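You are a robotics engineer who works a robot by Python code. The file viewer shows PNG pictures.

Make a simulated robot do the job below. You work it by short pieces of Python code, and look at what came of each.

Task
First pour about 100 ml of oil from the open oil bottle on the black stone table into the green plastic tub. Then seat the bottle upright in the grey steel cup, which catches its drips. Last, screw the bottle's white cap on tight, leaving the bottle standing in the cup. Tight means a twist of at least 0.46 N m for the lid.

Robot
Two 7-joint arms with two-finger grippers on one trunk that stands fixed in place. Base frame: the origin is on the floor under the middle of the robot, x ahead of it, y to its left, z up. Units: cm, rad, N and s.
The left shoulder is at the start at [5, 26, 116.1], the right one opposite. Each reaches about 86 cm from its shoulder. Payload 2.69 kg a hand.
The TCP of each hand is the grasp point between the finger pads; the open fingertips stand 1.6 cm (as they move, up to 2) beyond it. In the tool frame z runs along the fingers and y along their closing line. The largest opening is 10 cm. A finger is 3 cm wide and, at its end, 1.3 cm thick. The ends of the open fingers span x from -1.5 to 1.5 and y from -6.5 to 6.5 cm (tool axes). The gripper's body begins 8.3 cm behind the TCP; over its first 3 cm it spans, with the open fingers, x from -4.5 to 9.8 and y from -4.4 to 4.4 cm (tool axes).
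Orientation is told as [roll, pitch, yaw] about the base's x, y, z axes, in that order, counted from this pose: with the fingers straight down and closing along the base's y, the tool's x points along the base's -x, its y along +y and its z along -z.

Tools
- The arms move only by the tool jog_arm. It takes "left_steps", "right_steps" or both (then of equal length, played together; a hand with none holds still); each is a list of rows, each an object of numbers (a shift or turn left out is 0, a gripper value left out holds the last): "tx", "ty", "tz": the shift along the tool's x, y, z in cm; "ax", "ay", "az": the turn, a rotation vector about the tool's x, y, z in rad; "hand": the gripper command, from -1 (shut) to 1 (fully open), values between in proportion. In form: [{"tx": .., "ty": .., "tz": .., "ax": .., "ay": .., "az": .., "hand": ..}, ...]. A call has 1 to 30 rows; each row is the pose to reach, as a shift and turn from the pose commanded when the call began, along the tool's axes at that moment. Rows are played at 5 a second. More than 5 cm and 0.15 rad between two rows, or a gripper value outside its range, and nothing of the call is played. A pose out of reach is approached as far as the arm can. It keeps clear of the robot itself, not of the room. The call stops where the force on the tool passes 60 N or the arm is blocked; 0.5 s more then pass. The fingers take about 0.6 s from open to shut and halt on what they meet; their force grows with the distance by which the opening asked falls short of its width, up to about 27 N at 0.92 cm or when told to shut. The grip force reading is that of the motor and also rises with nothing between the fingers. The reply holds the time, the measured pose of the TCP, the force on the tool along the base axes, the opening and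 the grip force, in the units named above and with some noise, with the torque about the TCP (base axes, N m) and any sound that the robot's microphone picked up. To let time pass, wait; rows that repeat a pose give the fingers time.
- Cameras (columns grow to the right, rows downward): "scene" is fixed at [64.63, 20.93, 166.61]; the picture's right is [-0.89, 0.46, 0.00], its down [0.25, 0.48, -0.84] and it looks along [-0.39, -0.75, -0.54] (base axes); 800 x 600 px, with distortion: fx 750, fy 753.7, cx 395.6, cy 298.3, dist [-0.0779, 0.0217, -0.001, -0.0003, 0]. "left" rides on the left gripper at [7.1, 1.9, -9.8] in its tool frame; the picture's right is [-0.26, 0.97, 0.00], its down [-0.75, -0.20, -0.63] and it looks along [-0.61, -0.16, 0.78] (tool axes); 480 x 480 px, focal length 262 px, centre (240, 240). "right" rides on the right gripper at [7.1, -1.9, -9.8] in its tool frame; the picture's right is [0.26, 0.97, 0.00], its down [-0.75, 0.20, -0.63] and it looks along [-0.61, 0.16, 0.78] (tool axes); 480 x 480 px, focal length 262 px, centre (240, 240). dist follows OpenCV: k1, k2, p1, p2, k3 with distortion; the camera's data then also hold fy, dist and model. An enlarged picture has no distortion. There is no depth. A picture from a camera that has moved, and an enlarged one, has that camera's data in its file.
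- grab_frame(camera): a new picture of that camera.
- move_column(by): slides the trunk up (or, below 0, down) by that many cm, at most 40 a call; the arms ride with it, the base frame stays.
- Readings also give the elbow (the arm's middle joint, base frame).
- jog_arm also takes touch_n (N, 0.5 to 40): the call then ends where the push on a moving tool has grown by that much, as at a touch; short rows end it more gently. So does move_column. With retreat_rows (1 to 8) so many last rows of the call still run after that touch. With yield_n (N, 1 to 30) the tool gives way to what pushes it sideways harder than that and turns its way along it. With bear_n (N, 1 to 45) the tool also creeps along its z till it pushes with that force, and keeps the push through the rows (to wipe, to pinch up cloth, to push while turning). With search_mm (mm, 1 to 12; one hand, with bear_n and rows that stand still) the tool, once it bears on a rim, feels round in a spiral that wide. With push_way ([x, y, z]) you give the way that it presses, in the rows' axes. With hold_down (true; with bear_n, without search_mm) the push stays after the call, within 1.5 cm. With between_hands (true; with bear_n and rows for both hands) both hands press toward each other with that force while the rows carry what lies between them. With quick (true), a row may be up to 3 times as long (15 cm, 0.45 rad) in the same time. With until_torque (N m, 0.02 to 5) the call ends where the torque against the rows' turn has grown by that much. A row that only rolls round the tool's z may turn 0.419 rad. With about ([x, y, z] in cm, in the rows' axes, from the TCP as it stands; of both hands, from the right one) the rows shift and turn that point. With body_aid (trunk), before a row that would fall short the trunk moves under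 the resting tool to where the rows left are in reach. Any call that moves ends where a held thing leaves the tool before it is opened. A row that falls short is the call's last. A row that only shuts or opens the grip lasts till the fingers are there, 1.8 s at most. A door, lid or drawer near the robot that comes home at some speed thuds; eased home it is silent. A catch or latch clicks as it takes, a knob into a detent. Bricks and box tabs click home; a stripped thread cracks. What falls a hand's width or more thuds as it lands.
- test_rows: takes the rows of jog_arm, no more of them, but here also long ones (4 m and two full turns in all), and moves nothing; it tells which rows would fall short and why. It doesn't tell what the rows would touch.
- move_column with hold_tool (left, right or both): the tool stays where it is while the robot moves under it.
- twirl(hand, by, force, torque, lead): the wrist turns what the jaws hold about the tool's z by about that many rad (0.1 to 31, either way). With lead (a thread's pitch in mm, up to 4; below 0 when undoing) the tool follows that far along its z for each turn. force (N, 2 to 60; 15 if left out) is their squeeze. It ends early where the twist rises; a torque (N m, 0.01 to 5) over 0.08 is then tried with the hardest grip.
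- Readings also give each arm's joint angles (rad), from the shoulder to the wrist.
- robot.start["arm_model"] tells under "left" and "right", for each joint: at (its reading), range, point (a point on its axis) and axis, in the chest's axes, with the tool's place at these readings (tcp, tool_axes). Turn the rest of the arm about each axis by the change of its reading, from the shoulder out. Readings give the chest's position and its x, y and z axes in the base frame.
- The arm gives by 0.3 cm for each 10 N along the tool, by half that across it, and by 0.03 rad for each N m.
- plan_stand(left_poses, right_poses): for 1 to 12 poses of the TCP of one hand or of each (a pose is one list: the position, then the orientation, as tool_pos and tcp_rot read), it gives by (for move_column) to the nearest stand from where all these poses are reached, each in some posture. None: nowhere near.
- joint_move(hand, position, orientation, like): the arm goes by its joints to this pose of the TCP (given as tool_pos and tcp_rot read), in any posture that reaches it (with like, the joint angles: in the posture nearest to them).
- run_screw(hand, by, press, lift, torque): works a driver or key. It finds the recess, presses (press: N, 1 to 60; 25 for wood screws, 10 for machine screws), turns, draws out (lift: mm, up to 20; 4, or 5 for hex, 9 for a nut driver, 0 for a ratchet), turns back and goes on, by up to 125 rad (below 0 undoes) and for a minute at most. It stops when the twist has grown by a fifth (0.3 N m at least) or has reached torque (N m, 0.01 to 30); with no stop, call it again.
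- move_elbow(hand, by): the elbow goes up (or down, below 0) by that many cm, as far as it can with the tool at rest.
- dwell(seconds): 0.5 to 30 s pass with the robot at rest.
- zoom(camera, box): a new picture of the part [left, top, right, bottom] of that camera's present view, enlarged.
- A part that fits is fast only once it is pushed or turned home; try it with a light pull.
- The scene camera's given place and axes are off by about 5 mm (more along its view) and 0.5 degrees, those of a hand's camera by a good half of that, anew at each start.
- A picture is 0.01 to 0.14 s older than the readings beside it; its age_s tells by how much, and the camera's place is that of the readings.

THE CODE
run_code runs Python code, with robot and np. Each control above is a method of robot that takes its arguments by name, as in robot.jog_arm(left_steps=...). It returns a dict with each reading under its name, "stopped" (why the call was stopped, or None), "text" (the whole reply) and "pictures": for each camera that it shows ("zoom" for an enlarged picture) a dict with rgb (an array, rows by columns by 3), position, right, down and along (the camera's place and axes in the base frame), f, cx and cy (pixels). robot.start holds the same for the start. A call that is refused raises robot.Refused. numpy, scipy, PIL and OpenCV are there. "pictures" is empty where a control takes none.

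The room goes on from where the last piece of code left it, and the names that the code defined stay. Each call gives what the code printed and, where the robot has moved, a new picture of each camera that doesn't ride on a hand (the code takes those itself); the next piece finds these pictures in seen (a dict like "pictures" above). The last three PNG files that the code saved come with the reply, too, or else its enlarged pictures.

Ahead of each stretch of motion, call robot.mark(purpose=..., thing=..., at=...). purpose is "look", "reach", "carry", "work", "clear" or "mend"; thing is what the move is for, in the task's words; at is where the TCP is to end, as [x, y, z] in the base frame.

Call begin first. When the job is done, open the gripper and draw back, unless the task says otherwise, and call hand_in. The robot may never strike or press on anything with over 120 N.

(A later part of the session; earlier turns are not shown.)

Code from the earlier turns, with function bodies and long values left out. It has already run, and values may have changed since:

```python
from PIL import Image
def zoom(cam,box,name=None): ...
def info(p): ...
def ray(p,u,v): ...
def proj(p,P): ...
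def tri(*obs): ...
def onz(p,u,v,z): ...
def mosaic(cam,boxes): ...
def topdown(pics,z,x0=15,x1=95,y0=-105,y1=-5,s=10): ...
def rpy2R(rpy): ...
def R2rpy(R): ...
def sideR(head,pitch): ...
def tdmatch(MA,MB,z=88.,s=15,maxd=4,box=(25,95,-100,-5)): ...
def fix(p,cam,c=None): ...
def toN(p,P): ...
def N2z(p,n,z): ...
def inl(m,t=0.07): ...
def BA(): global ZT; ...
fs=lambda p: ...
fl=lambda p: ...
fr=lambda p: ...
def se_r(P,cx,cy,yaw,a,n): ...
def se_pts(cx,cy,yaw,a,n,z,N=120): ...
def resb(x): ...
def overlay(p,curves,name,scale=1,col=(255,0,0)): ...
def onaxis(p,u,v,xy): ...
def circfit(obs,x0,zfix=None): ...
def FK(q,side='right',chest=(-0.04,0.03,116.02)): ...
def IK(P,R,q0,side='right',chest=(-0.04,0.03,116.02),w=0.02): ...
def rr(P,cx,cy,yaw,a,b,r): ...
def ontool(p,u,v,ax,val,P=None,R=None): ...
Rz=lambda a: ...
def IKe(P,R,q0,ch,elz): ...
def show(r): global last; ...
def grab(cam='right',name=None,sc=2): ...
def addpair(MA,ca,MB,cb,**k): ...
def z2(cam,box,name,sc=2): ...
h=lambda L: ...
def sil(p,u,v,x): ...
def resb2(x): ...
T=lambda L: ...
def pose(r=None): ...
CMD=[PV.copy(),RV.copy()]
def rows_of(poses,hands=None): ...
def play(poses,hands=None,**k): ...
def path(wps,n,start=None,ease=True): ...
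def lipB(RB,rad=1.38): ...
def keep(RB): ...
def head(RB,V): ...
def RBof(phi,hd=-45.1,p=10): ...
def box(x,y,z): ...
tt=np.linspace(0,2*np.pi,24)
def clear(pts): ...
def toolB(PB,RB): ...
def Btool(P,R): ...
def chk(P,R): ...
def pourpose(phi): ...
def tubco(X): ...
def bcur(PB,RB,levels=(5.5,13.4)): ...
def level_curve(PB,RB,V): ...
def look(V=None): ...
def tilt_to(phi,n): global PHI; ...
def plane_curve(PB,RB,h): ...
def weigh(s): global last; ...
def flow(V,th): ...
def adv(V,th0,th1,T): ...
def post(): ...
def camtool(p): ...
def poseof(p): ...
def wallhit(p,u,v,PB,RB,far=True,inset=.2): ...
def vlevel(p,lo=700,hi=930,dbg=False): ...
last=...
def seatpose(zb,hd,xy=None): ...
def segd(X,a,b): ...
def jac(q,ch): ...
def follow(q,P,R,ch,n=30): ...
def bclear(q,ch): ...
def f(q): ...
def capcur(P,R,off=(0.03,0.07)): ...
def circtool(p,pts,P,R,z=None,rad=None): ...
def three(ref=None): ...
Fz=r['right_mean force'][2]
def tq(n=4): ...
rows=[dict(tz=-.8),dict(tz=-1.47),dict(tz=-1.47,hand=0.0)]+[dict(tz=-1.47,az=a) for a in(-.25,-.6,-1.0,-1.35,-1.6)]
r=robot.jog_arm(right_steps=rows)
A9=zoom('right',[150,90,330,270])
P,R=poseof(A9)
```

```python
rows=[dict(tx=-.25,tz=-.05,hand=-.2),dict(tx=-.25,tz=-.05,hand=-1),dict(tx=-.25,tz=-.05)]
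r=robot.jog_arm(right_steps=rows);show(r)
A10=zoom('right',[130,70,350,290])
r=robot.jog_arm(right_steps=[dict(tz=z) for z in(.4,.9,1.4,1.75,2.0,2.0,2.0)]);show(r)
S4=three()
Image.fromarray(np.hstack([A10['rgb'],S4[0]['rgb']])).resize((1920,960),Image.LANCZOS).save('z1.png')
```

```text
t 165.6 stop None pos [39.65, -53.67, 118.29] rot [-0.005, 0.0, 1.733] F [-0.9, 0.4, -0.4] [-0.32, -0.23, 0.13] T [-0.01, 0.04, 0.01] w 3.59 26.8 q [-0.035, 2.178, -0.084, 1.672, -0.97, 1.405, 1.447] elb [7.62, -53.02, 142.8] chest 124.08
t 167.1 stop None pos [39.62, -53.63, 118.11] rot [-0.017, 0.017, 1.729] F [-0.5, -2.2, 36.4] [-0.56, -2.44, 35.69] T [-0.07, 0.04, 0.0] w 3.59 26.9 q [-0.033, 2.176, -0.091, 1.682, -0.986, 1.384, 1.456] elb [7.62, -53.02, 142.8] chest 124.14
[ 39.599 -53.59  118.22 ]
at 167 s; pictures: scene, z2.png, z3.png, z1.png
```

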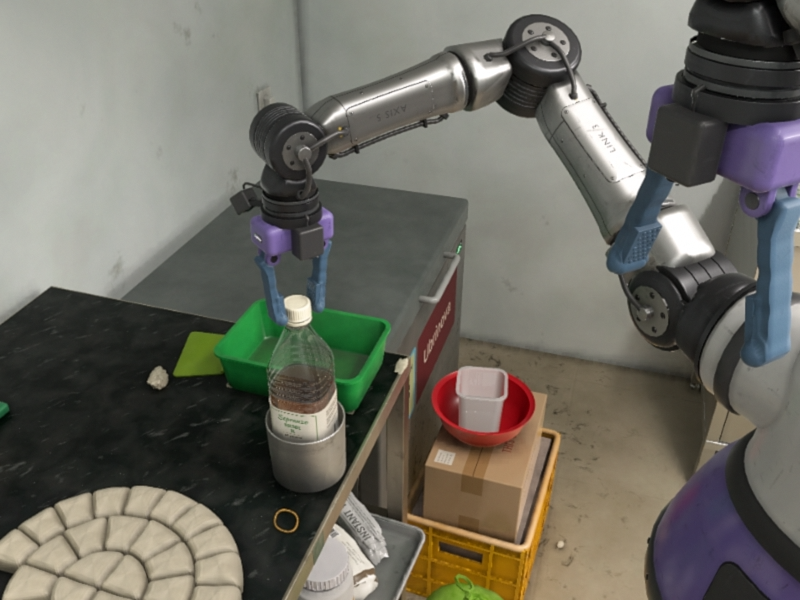

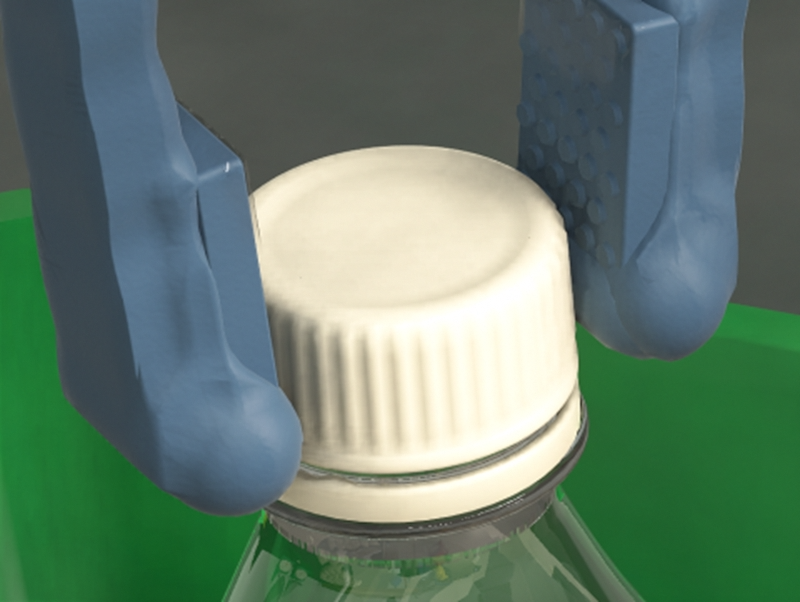

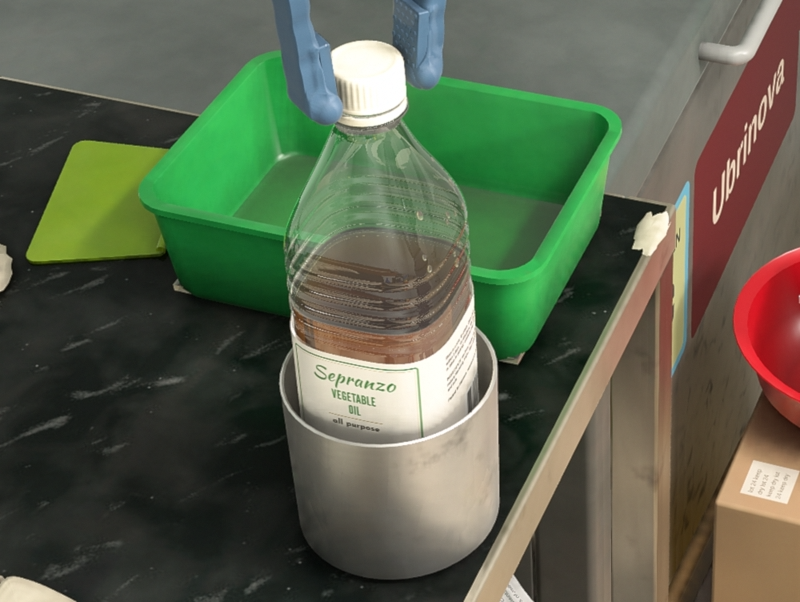

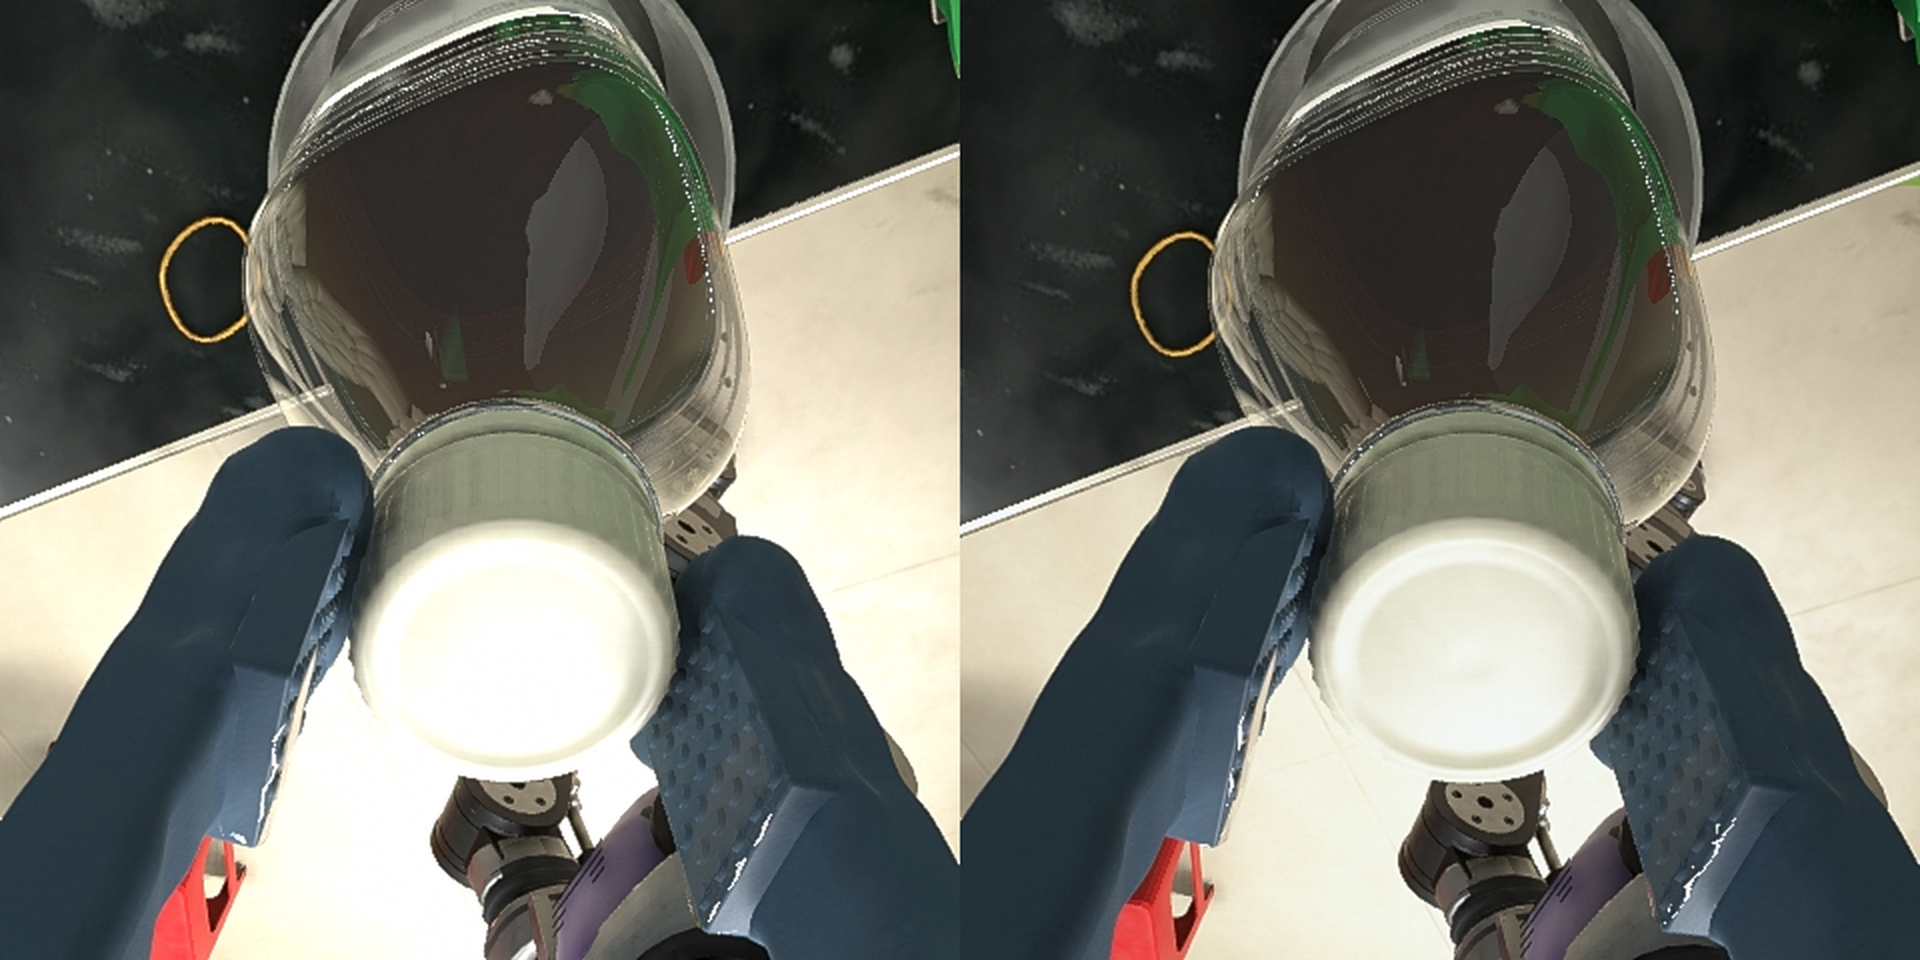

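```python
r=robot.jog_arm(right_steps=[dict(tx=.15,ty=.04,tz=.3),dict(tx=.3,ty=.08,tz=.6),dict(tx=.3,ty=.08,tz=.6),dict(tx=.3,ty=.08,tz=.6)]);show(r)
if r['stopped'] is None and 42<r['right_mean force'][2]<54:
    r=robot.jog_arm(right_steps=[dict(az=float(a)) for a in np.arange(.05,.36,.05)],until_torque=.62);show(r)
print([l for l in r['text'].split('\n') if not l.startswith(('left_','right_','clock','trunk','chest'))])
S5=three()
Image.fromarray(np.hstack([S4[0]['rgb'],S5[0]['rgb']])).resize((1920,960),Image.LANCZOS).save('z1.png')
```

```text
t 168.0 stop None pos [39.53, -53.73, 117.69] rot [-0.019, 0.017, 1.727] F [-0.4, 0.6, 37.2] [-0.9, 0.55, 37.96] T [-0.04, 0.04, -0.12] w 3.59 27.2 q [-0.037, 2.169, -0.096, 1.682, -0.991, 1.375, 1.456] elb [7.93, -53.44, 142.49] chest 124.09
["right joints allow a turn about the tool's z of: [1.745, -4.538]"]
[ 39.561 -53.904 117.765]
at 168 s; pictures: scene, z2.png, z3.png, z1.png
```

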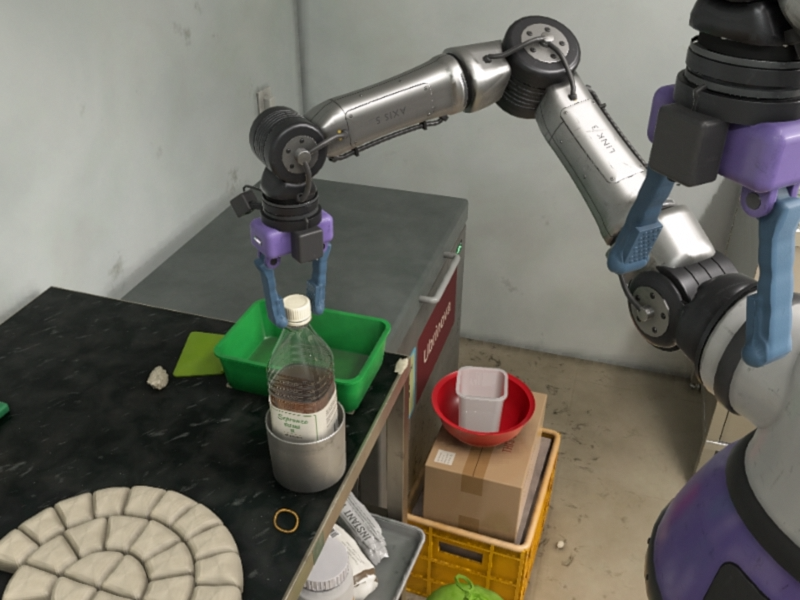

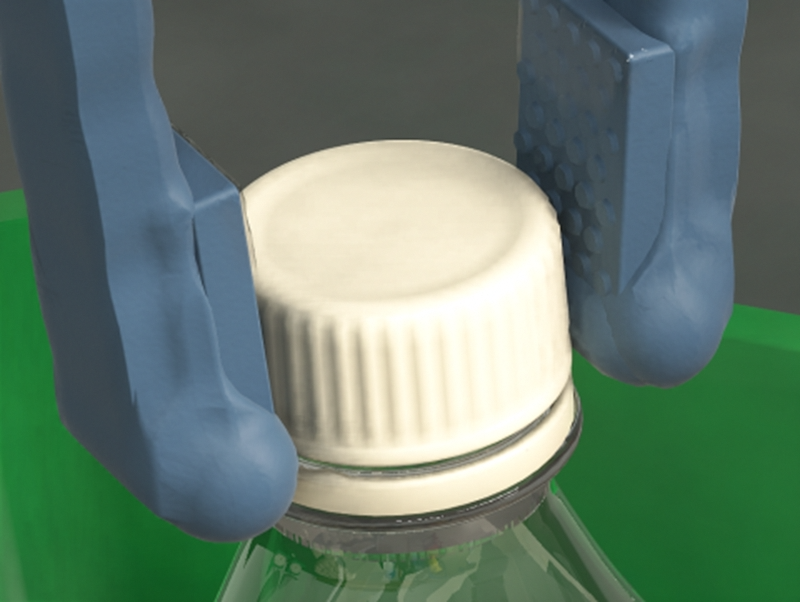

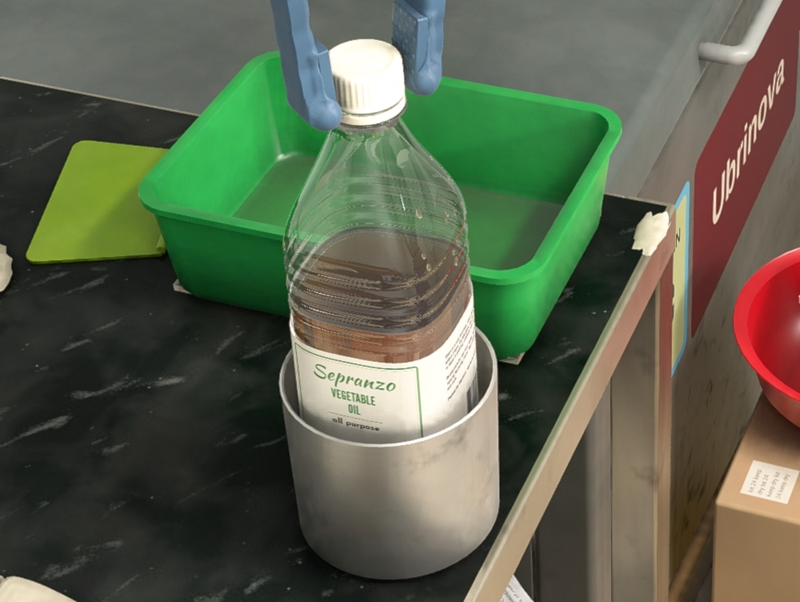

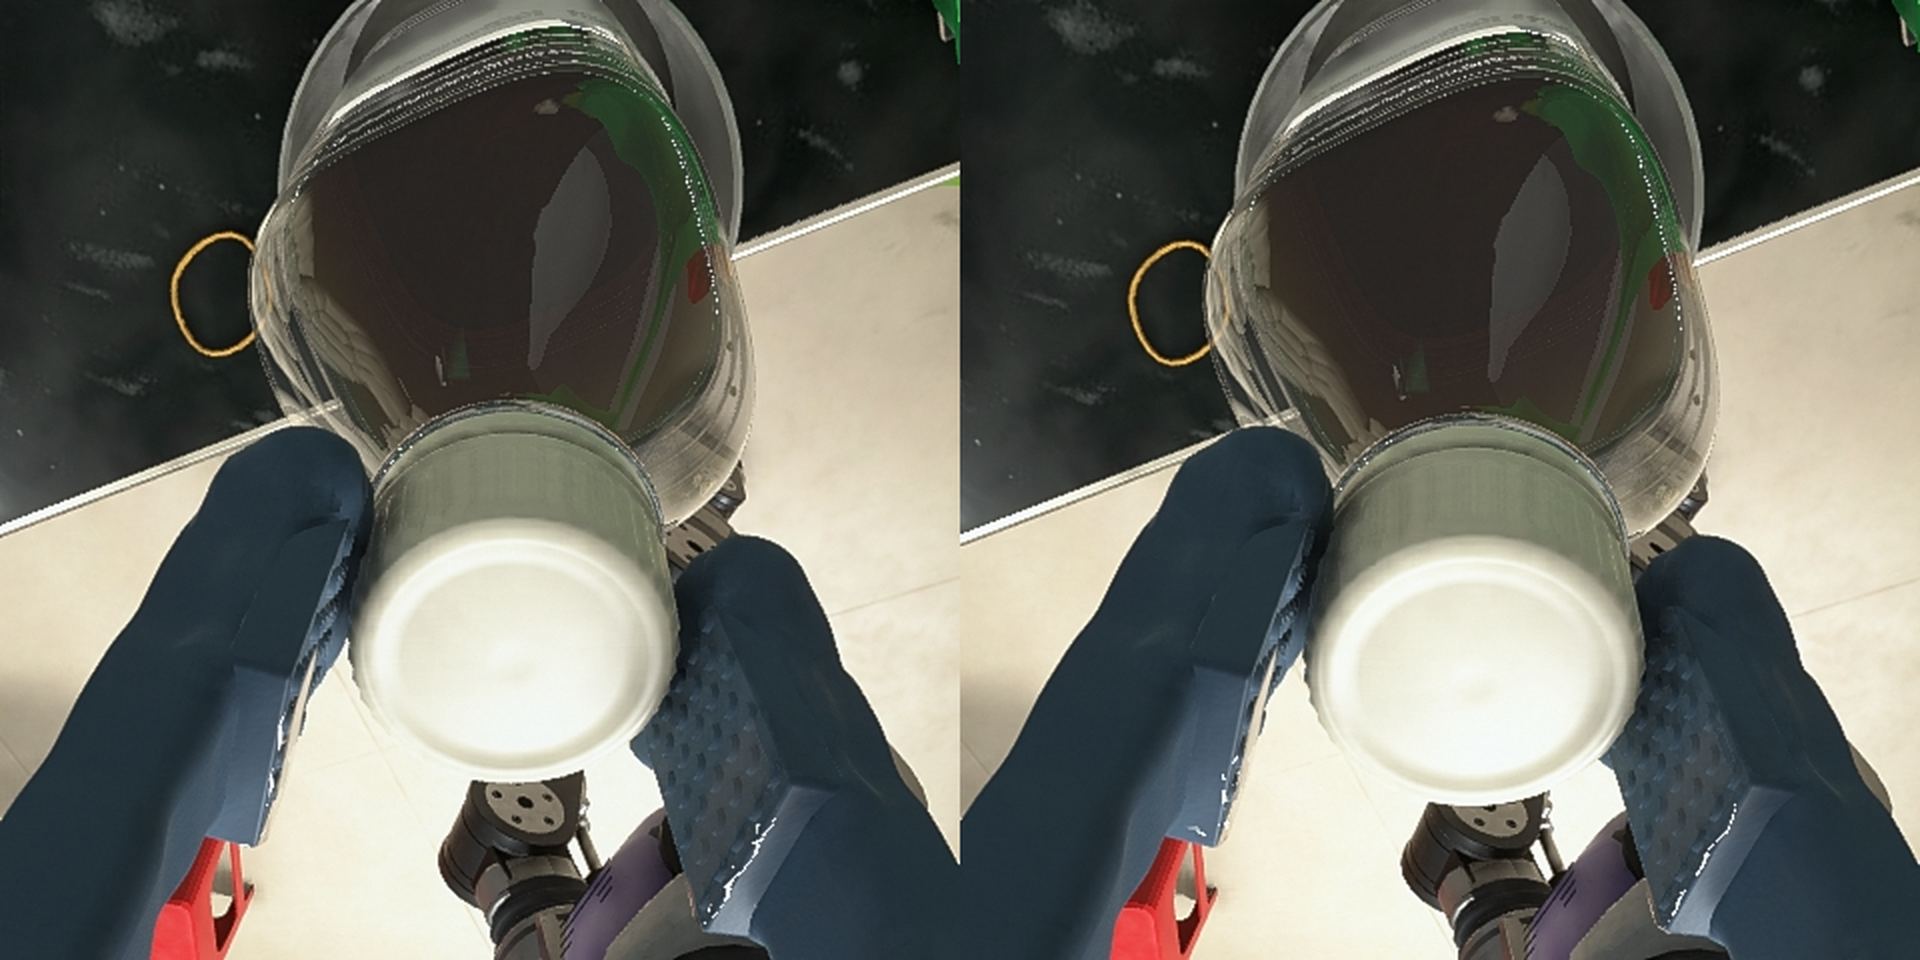

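```python
robot.mark(purpose='work',thing='white cap',at=[39.55,-53.85,119.6])
b=dict(tx=-.3,ty=-.08)
rows=[dict(tx=-.15,ty=-.04,tz=-1.1),dict(b,tz=-2.12),dict(b,tz=-2.12,hand=-.14),dict(b,tz=-3.2),dict(b,tz=-3.93)]
r=robot.jog_arm(right_steps=rows);show(r)
A11=zoom('right',[150,90,330,270]);P,R=poseof(A11);print(P)
dz=P[2]-118.275
overlay(fr(A11),[se_pts(.139,.157,0,1.826,2,2.05+dz)@R.T+P,se_pts(.128,.159,0,1.77,2,.45+dz)@R.T+P],'z1',2)
G9=zoom('scene',[263,278,330,328])
bul=[np.c_[0*tt-1.0,s_*(last['right_gripper_width']/2+.67)+.67*np.cos(tt),1.33+.67*np.sin(tt)]@R.T+P for s_ in(-1,1)]
overlay(fs(G9),bul+[se_pts(0,0,0,1.8,2,P[2]-118.06)@R.T+P],'z2')
```

```text
t 169.9 stop None pos [39.58, -53.75, 119.54] rot [-0.007, 0.001, 1.727] F [0.0, -0.2, -0.5] None T [0.03, 0.03, -0.01] w 4.28 0.1 q [-0.028, 2.182, -0.063, 1.653, -0.967, 1.438, 1.447] elb [7.24, -53.21, 142.9] chest 124.04
[ 39.762 -53.926 119.59 ]
at 170 s; pictures: scene, z1.png, z2.png
```

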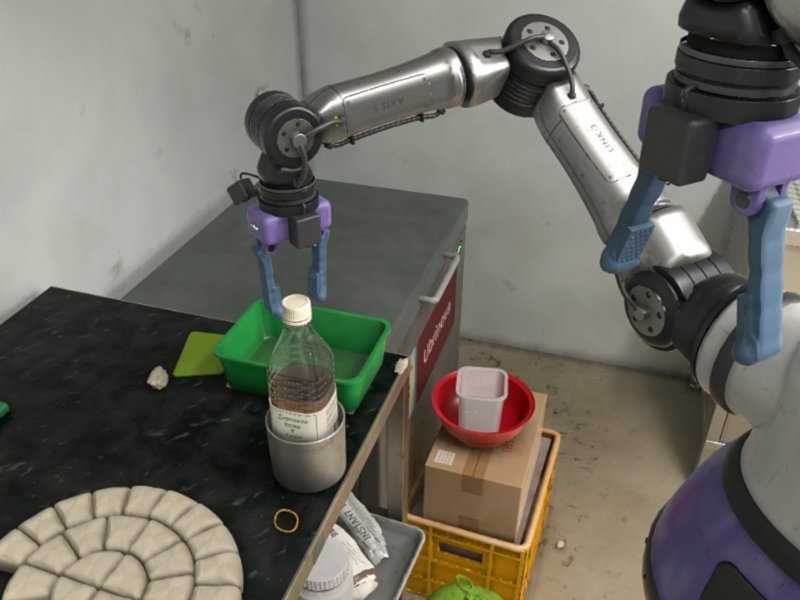

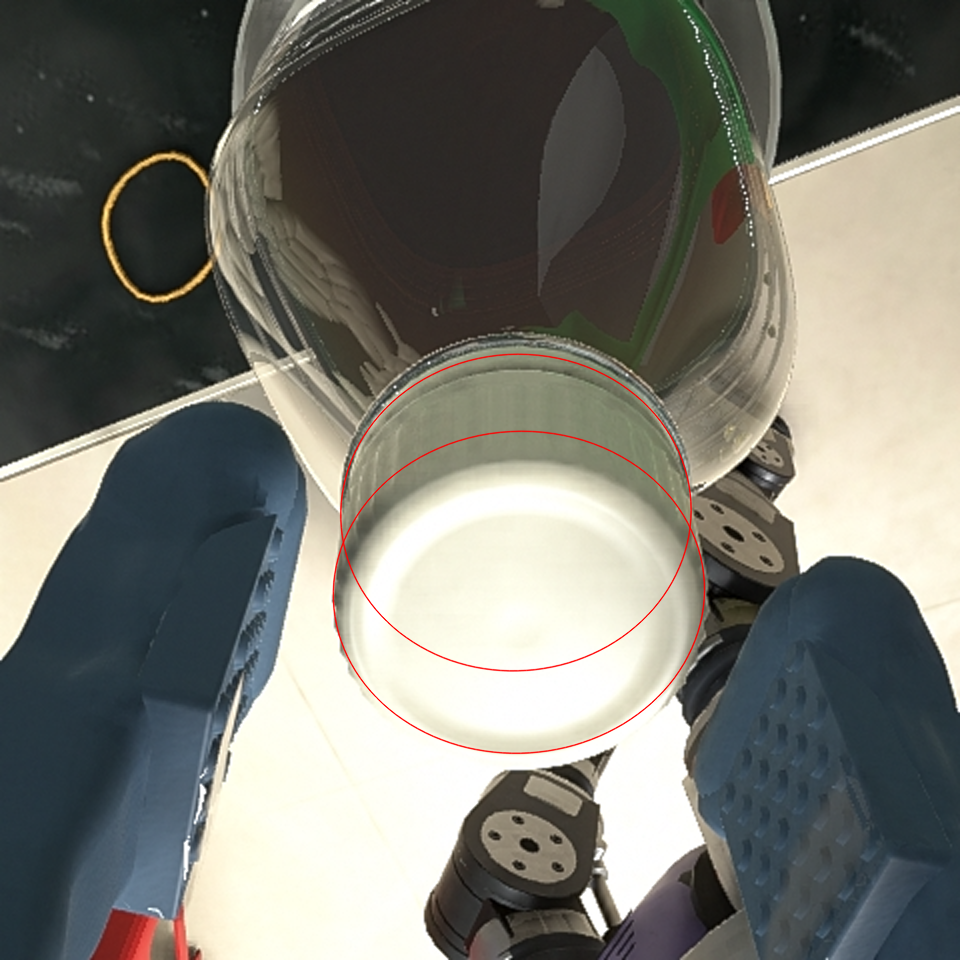

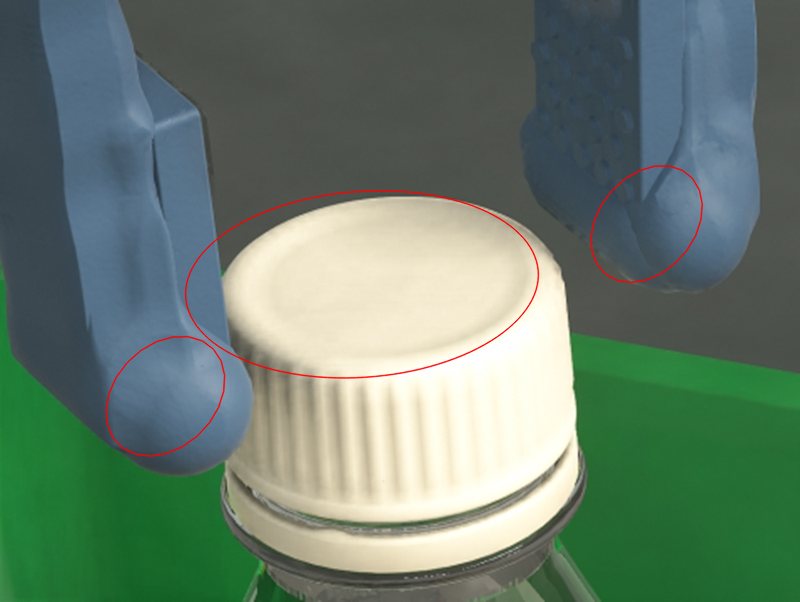

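```python
b=dict(tx=-.1,tz=-.1)
r=robot.jog_arm(right_steps=[b,dict(b,hand=-1),b,b]);show(r)
A12=zoom('right',[130,70,350,290]);G10=zoom('scene',[263,278,330,328],'z3')
if r['right_gripper_width']>3.0:
    r=robot.jog_arm(right_steps=[dict(tz=z,tx=.12*z,ty=.04*z) for z in(.4,.9,1.4,1.9,2.2,2.4,2.4,2.4)]);show(r)
A13=zoom('right',[130,70,350,290]);G11=zoom('scene',[263,278,330,328],'z2')
Image.fromarray(np.hstack([A12['rgb'],A13['rgb']])).resize((1920,960),Image.LANCZOS).save('z1.png')
```

```text
t 171.1 stop None pos [39.59, -53.59, 119.77] rot [-0.003, -0.001, 1.727] F [1.6, 0.1, 4.4] [1.37, 0.16, 4.81] T [-0.03, -0.08, -0.01] w 0.0 25.3 q [-0.031, 2.187, -0.056, 1.644, -0.956, 1.447, 1.443] elb [7.61, -52.98, 143.19] chest 124.05
at 171 s; pictures: scene, z3.png, z2.png, z1.png
```

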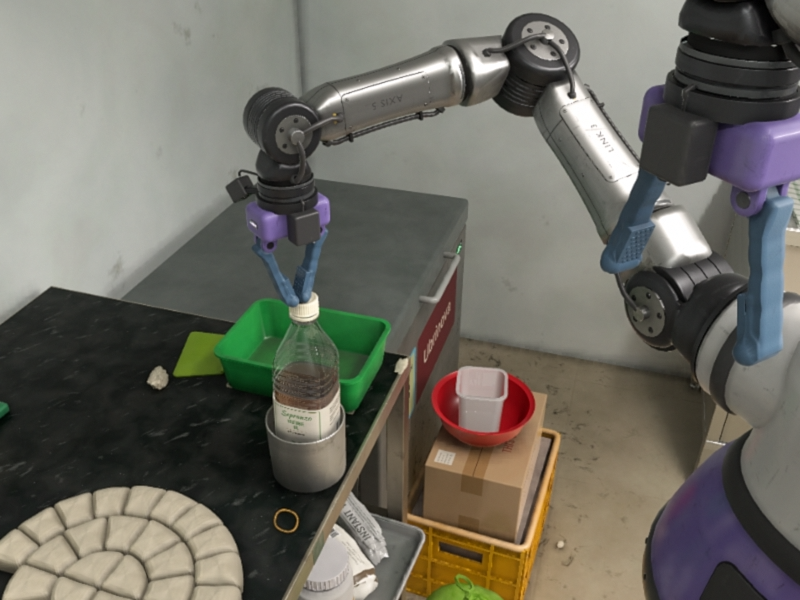

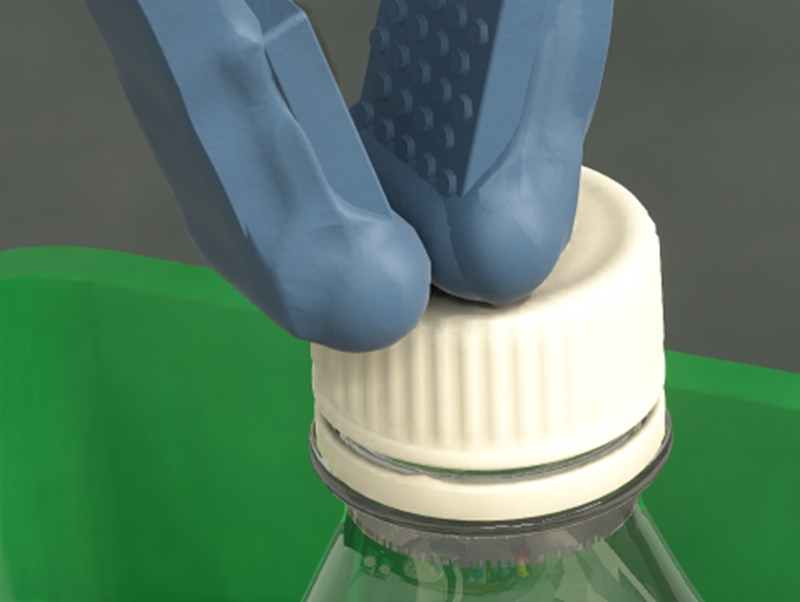

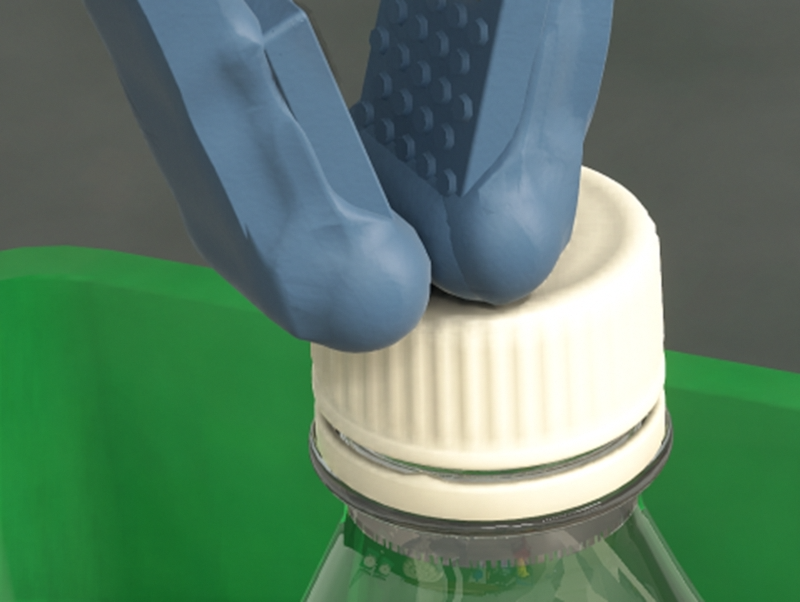

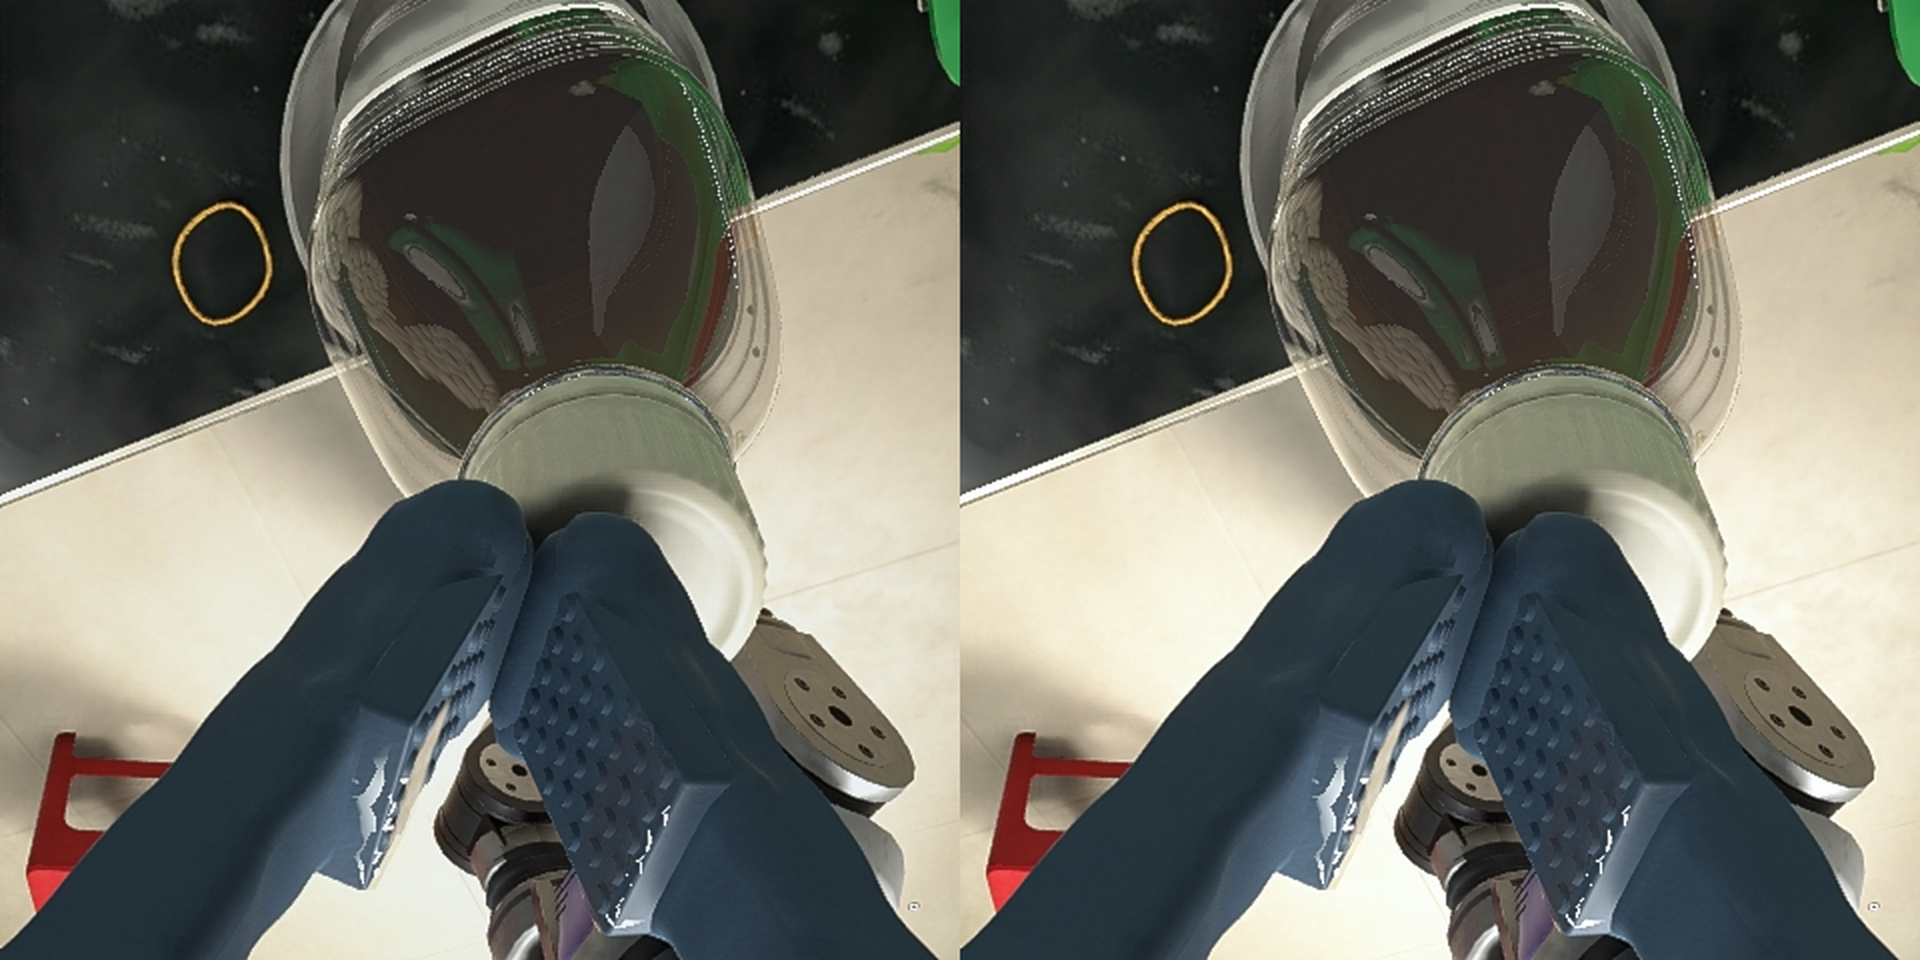

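```python
robot.mark(purpose='mend',thing='white cap',at=[39.55,-53.8,119.6])
rows=[dict(tz=-.15,ty=-.1),dict(tz=-.3,ty=-.15),dict(tz=-.5,ty=-.1),dict(tz=-.8),dict(tz=-.85,hand=-.346)]
r=robot.jog_arm(right_steps=rows);show(r)
r=robot.dwell(seconds=.5);show(r)
A14=z2('right',[150,90,330,270],'z1');P,R=poseof(A14);print(P)
G12=zoom('scene',[263,278,330,328],'z2');G13=zoom('scene',[200,280,420,500],'z3')
```

```text
t 172.6 stop None pos [39.52, -53.64, 120.51] rot [0.0, -0.004, 1.728] F [-0.7, 0.2, -0.2] None T [0.02, 0.01, 0.01] w 3.27 0.0 q [-0.031, 2.196, -0.047, 1.635, -0.946, 1.464, 1.438] elb [7.58, -52.78, 143.69] chest 124.05
t 173.1 stop None pos [39.52, -53.64, 120.5] rot [0.0, -0.004, 1.728] F [0.5, 0.6, -0.7] [-0.18, -0.38, -0.02] T [-0.02, 0.01, -0.01] w 3.27 0.1 q [-0.031, 2.196, -0.049, 1.635, -0.948, 1.464, 1.438] elb [7.58, -52.78, 143.69] chest 124.05
[ 39.648 -53.778 120.472]
at 173 s; pictures: scene, z1.png, z2.png, z3.png
```

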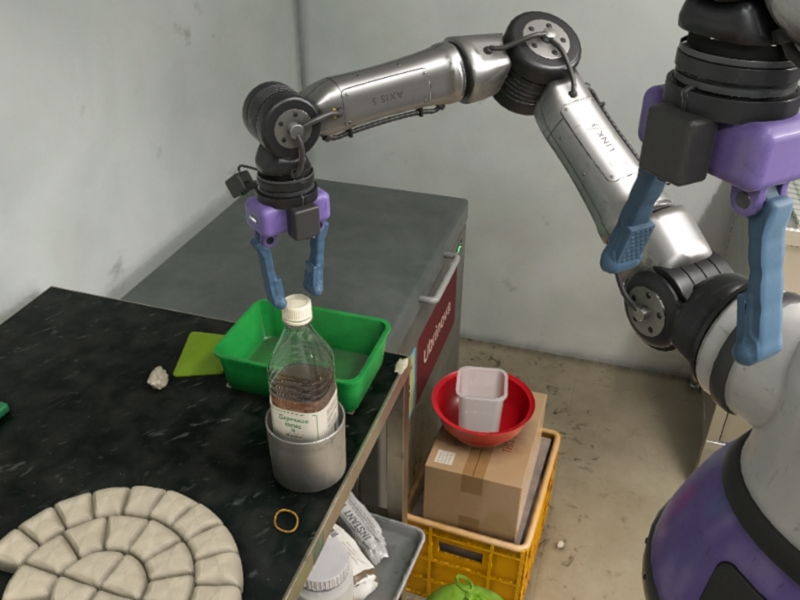

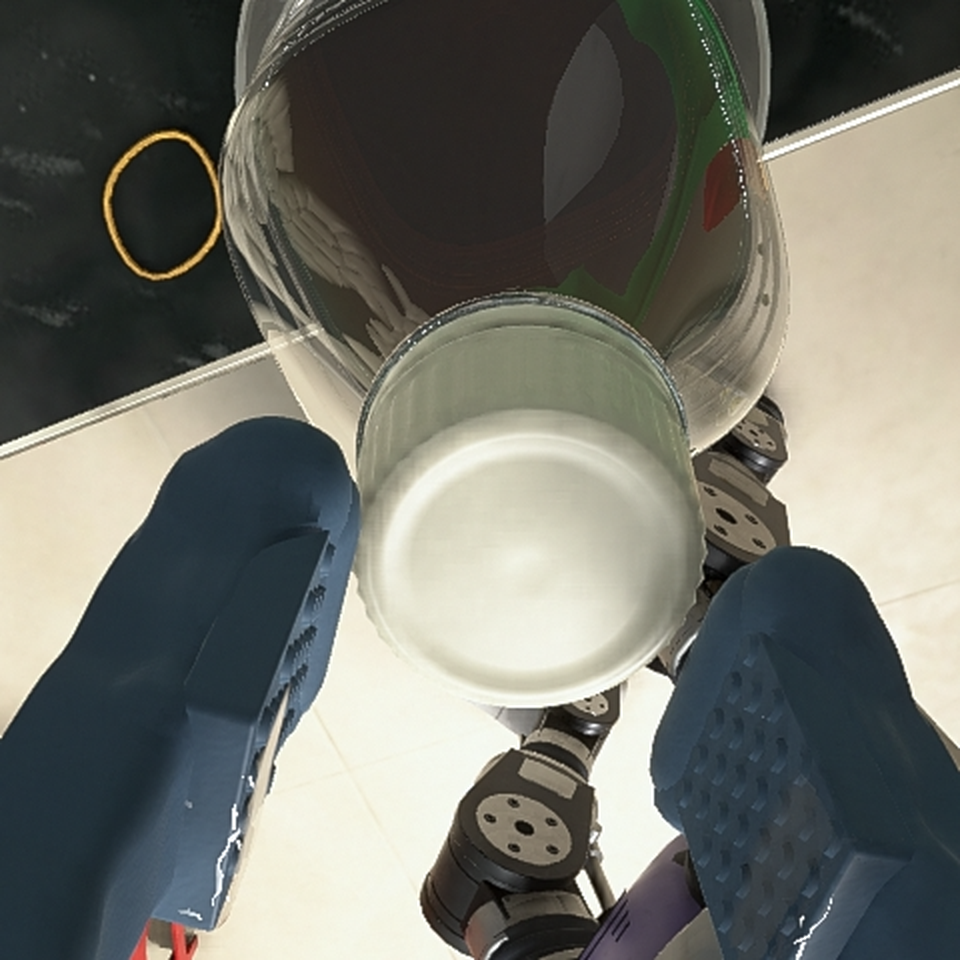

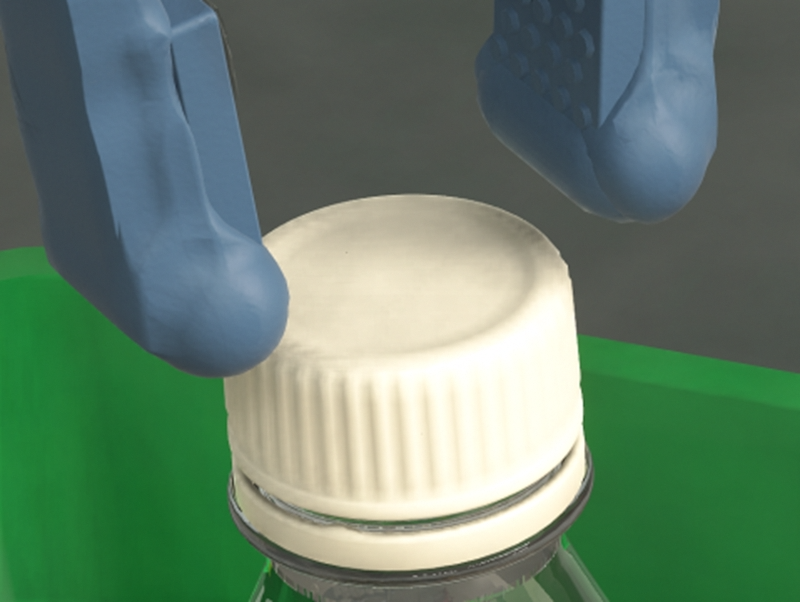

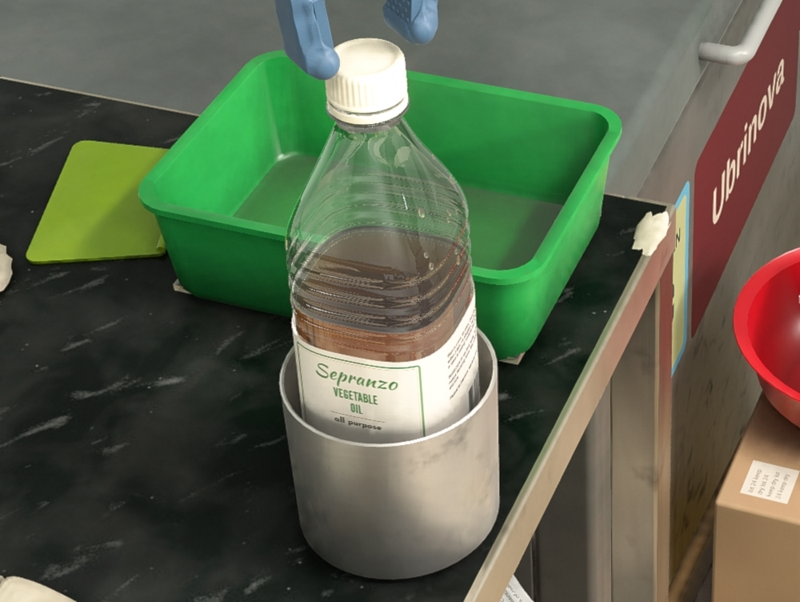

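```python
tp=h([(355,565),(368,620),(400,660),(460,695),(530,708),(600,694),(655,660),(692,610),(706,560)])
bp=h([(395,375),(430,349),(480,330),(525,325),(580,334),(630,358)])
c1=circtool(fr(A14),tp,P,R,rad=1.77)[0];c2=circtool(fr(A14),tp,P,R,z=.45+2.2)[0];print(c1,c2,circtool(fr(A14),bp,P,R,z=2.05+2.2))
off=(c1[:2]+c2[:2])/2-[.13,.158];print(off)
b=dict(tx=float(off[0]),ty=float(off[1]))
if np.abs(off).max()<.4:
    r=robot.jog_arm(right_steps=[dict(b,tz=z) for z in(.15,.4,.6,.8,1.0,1.2,1.4,1.4,1.4)]);show(r)
A15=z2('right',[150,90,330,270],'z1');print(poseof(A15)[0]);G12=zoom('scene',[263,278,330,328],'z2')
```

```text
[0.13  0.292 2.625] [0.117 0.297 1.773] (array([0.002, 0.263, 1.943]), np.float64(0.002))
[-0.006  0.137]
t 175.0 stop None pos [39.41, -53.52, 119.6] rot [-0.009, 0.002, 1.727] F [-2.2, 0.2, 12.2] [-1.15, 0.14, 12.98] T [-0.03, -0.1, 0.01] w 3.27 0.0 q [-0.024, 2.183, -0.063, 1.653, -0.962, 1.44, 1.447] elb [7.51, -52.94, 143.28] chest 124.19
[ 39.506 -53.713 119.816]
at 175 s; pictures: scene, z1.png, z2.png
```

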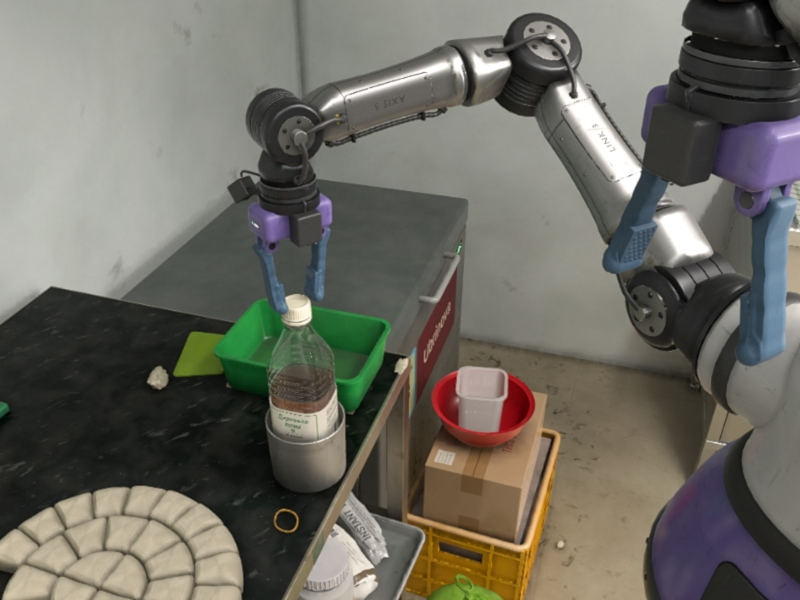

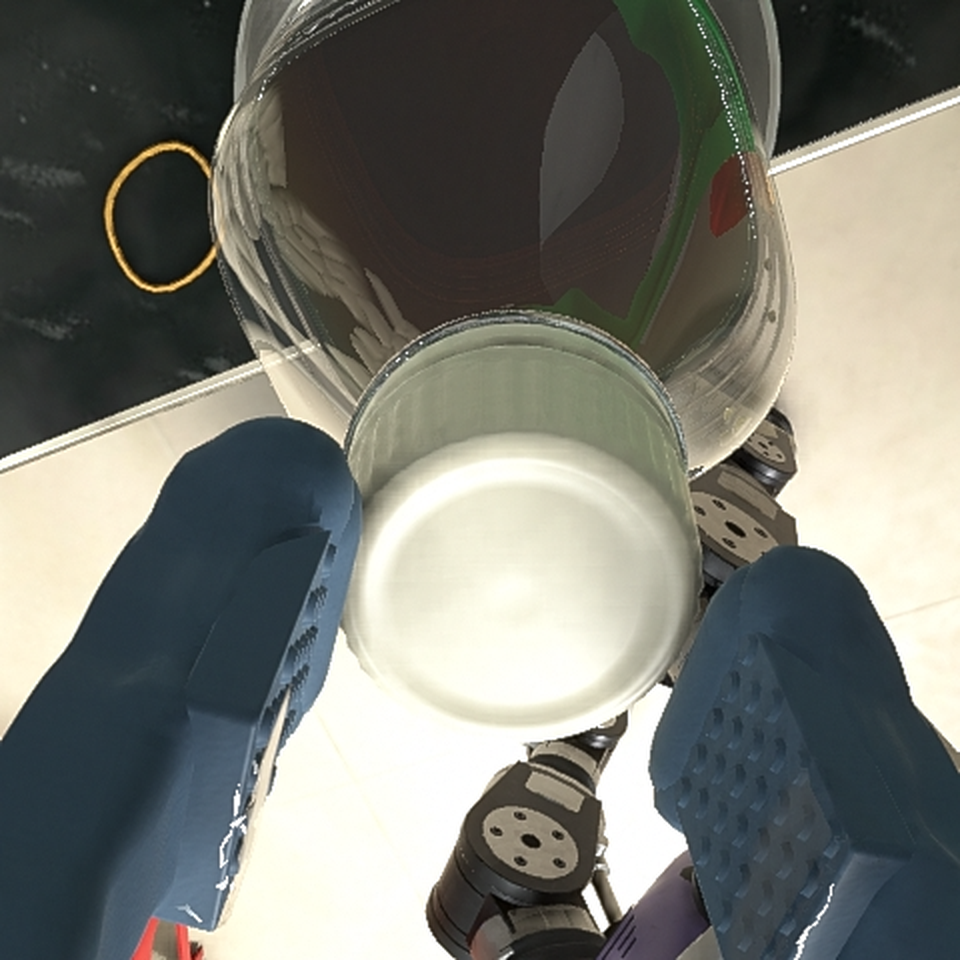

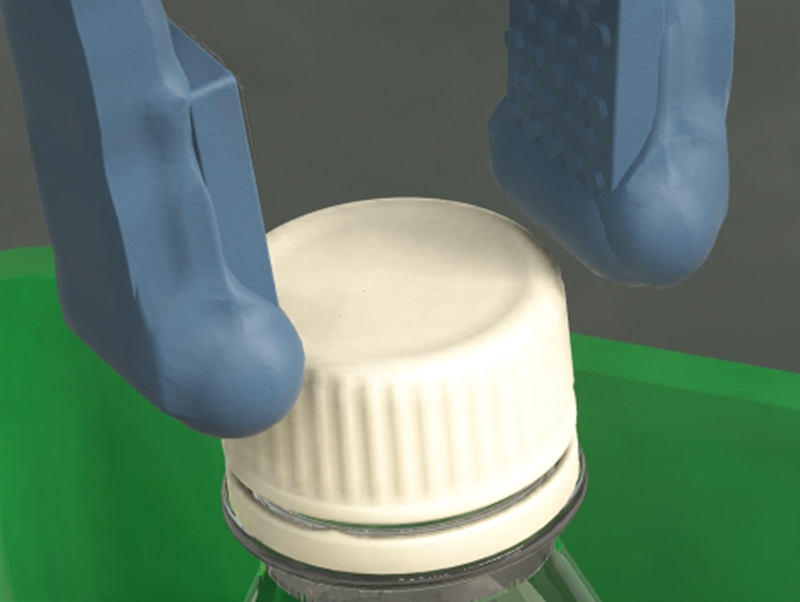

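```python
robot.mark(purpose='work',thing='white cap',at=[39.45,-53.65,119.6])
f_=lambda z,**k:dict(tz=z,tx=.11*z,ty=.08+.03*z,**k)
rows=[f_(.3),f_(.6,hand=-.42),f_(.85),f_(1.1),f_(1.3,hand=-1),f_(1.5),f_(1.7),f_(1.85),f_(1.85),f_(1.85)]
r=robot.jog_arm(right_steps=rows);show(r)
A16=zoom('right',[130,70,350,290]);Image.fromarray(A16['rgb']).resize((960,960),Image.LANCZOS).save('z1.png');G12=zoom('scene',[263,278,330,328],'z2');G14=zoom('scene',[200,280,420,500],'z3')
```

```text
t 177.5 stop None pos [39.08, -53.52, 119.77] rot [-0.016, 0.016, 1.728] F [-5.9, -0.3, 43.1] [-6.18, -0.76, 46.39] T [-0.09, 0.28, -0.08] w 0.02 15.8 q [-0.01, 2.18, -0.079, 1.669, -0.979, 1.428, 1.452] elb [6.85, -52.99, 142.88] chest 124.31
at 177 s; pictures: scene, z1.png, z2.png, z3.png
```

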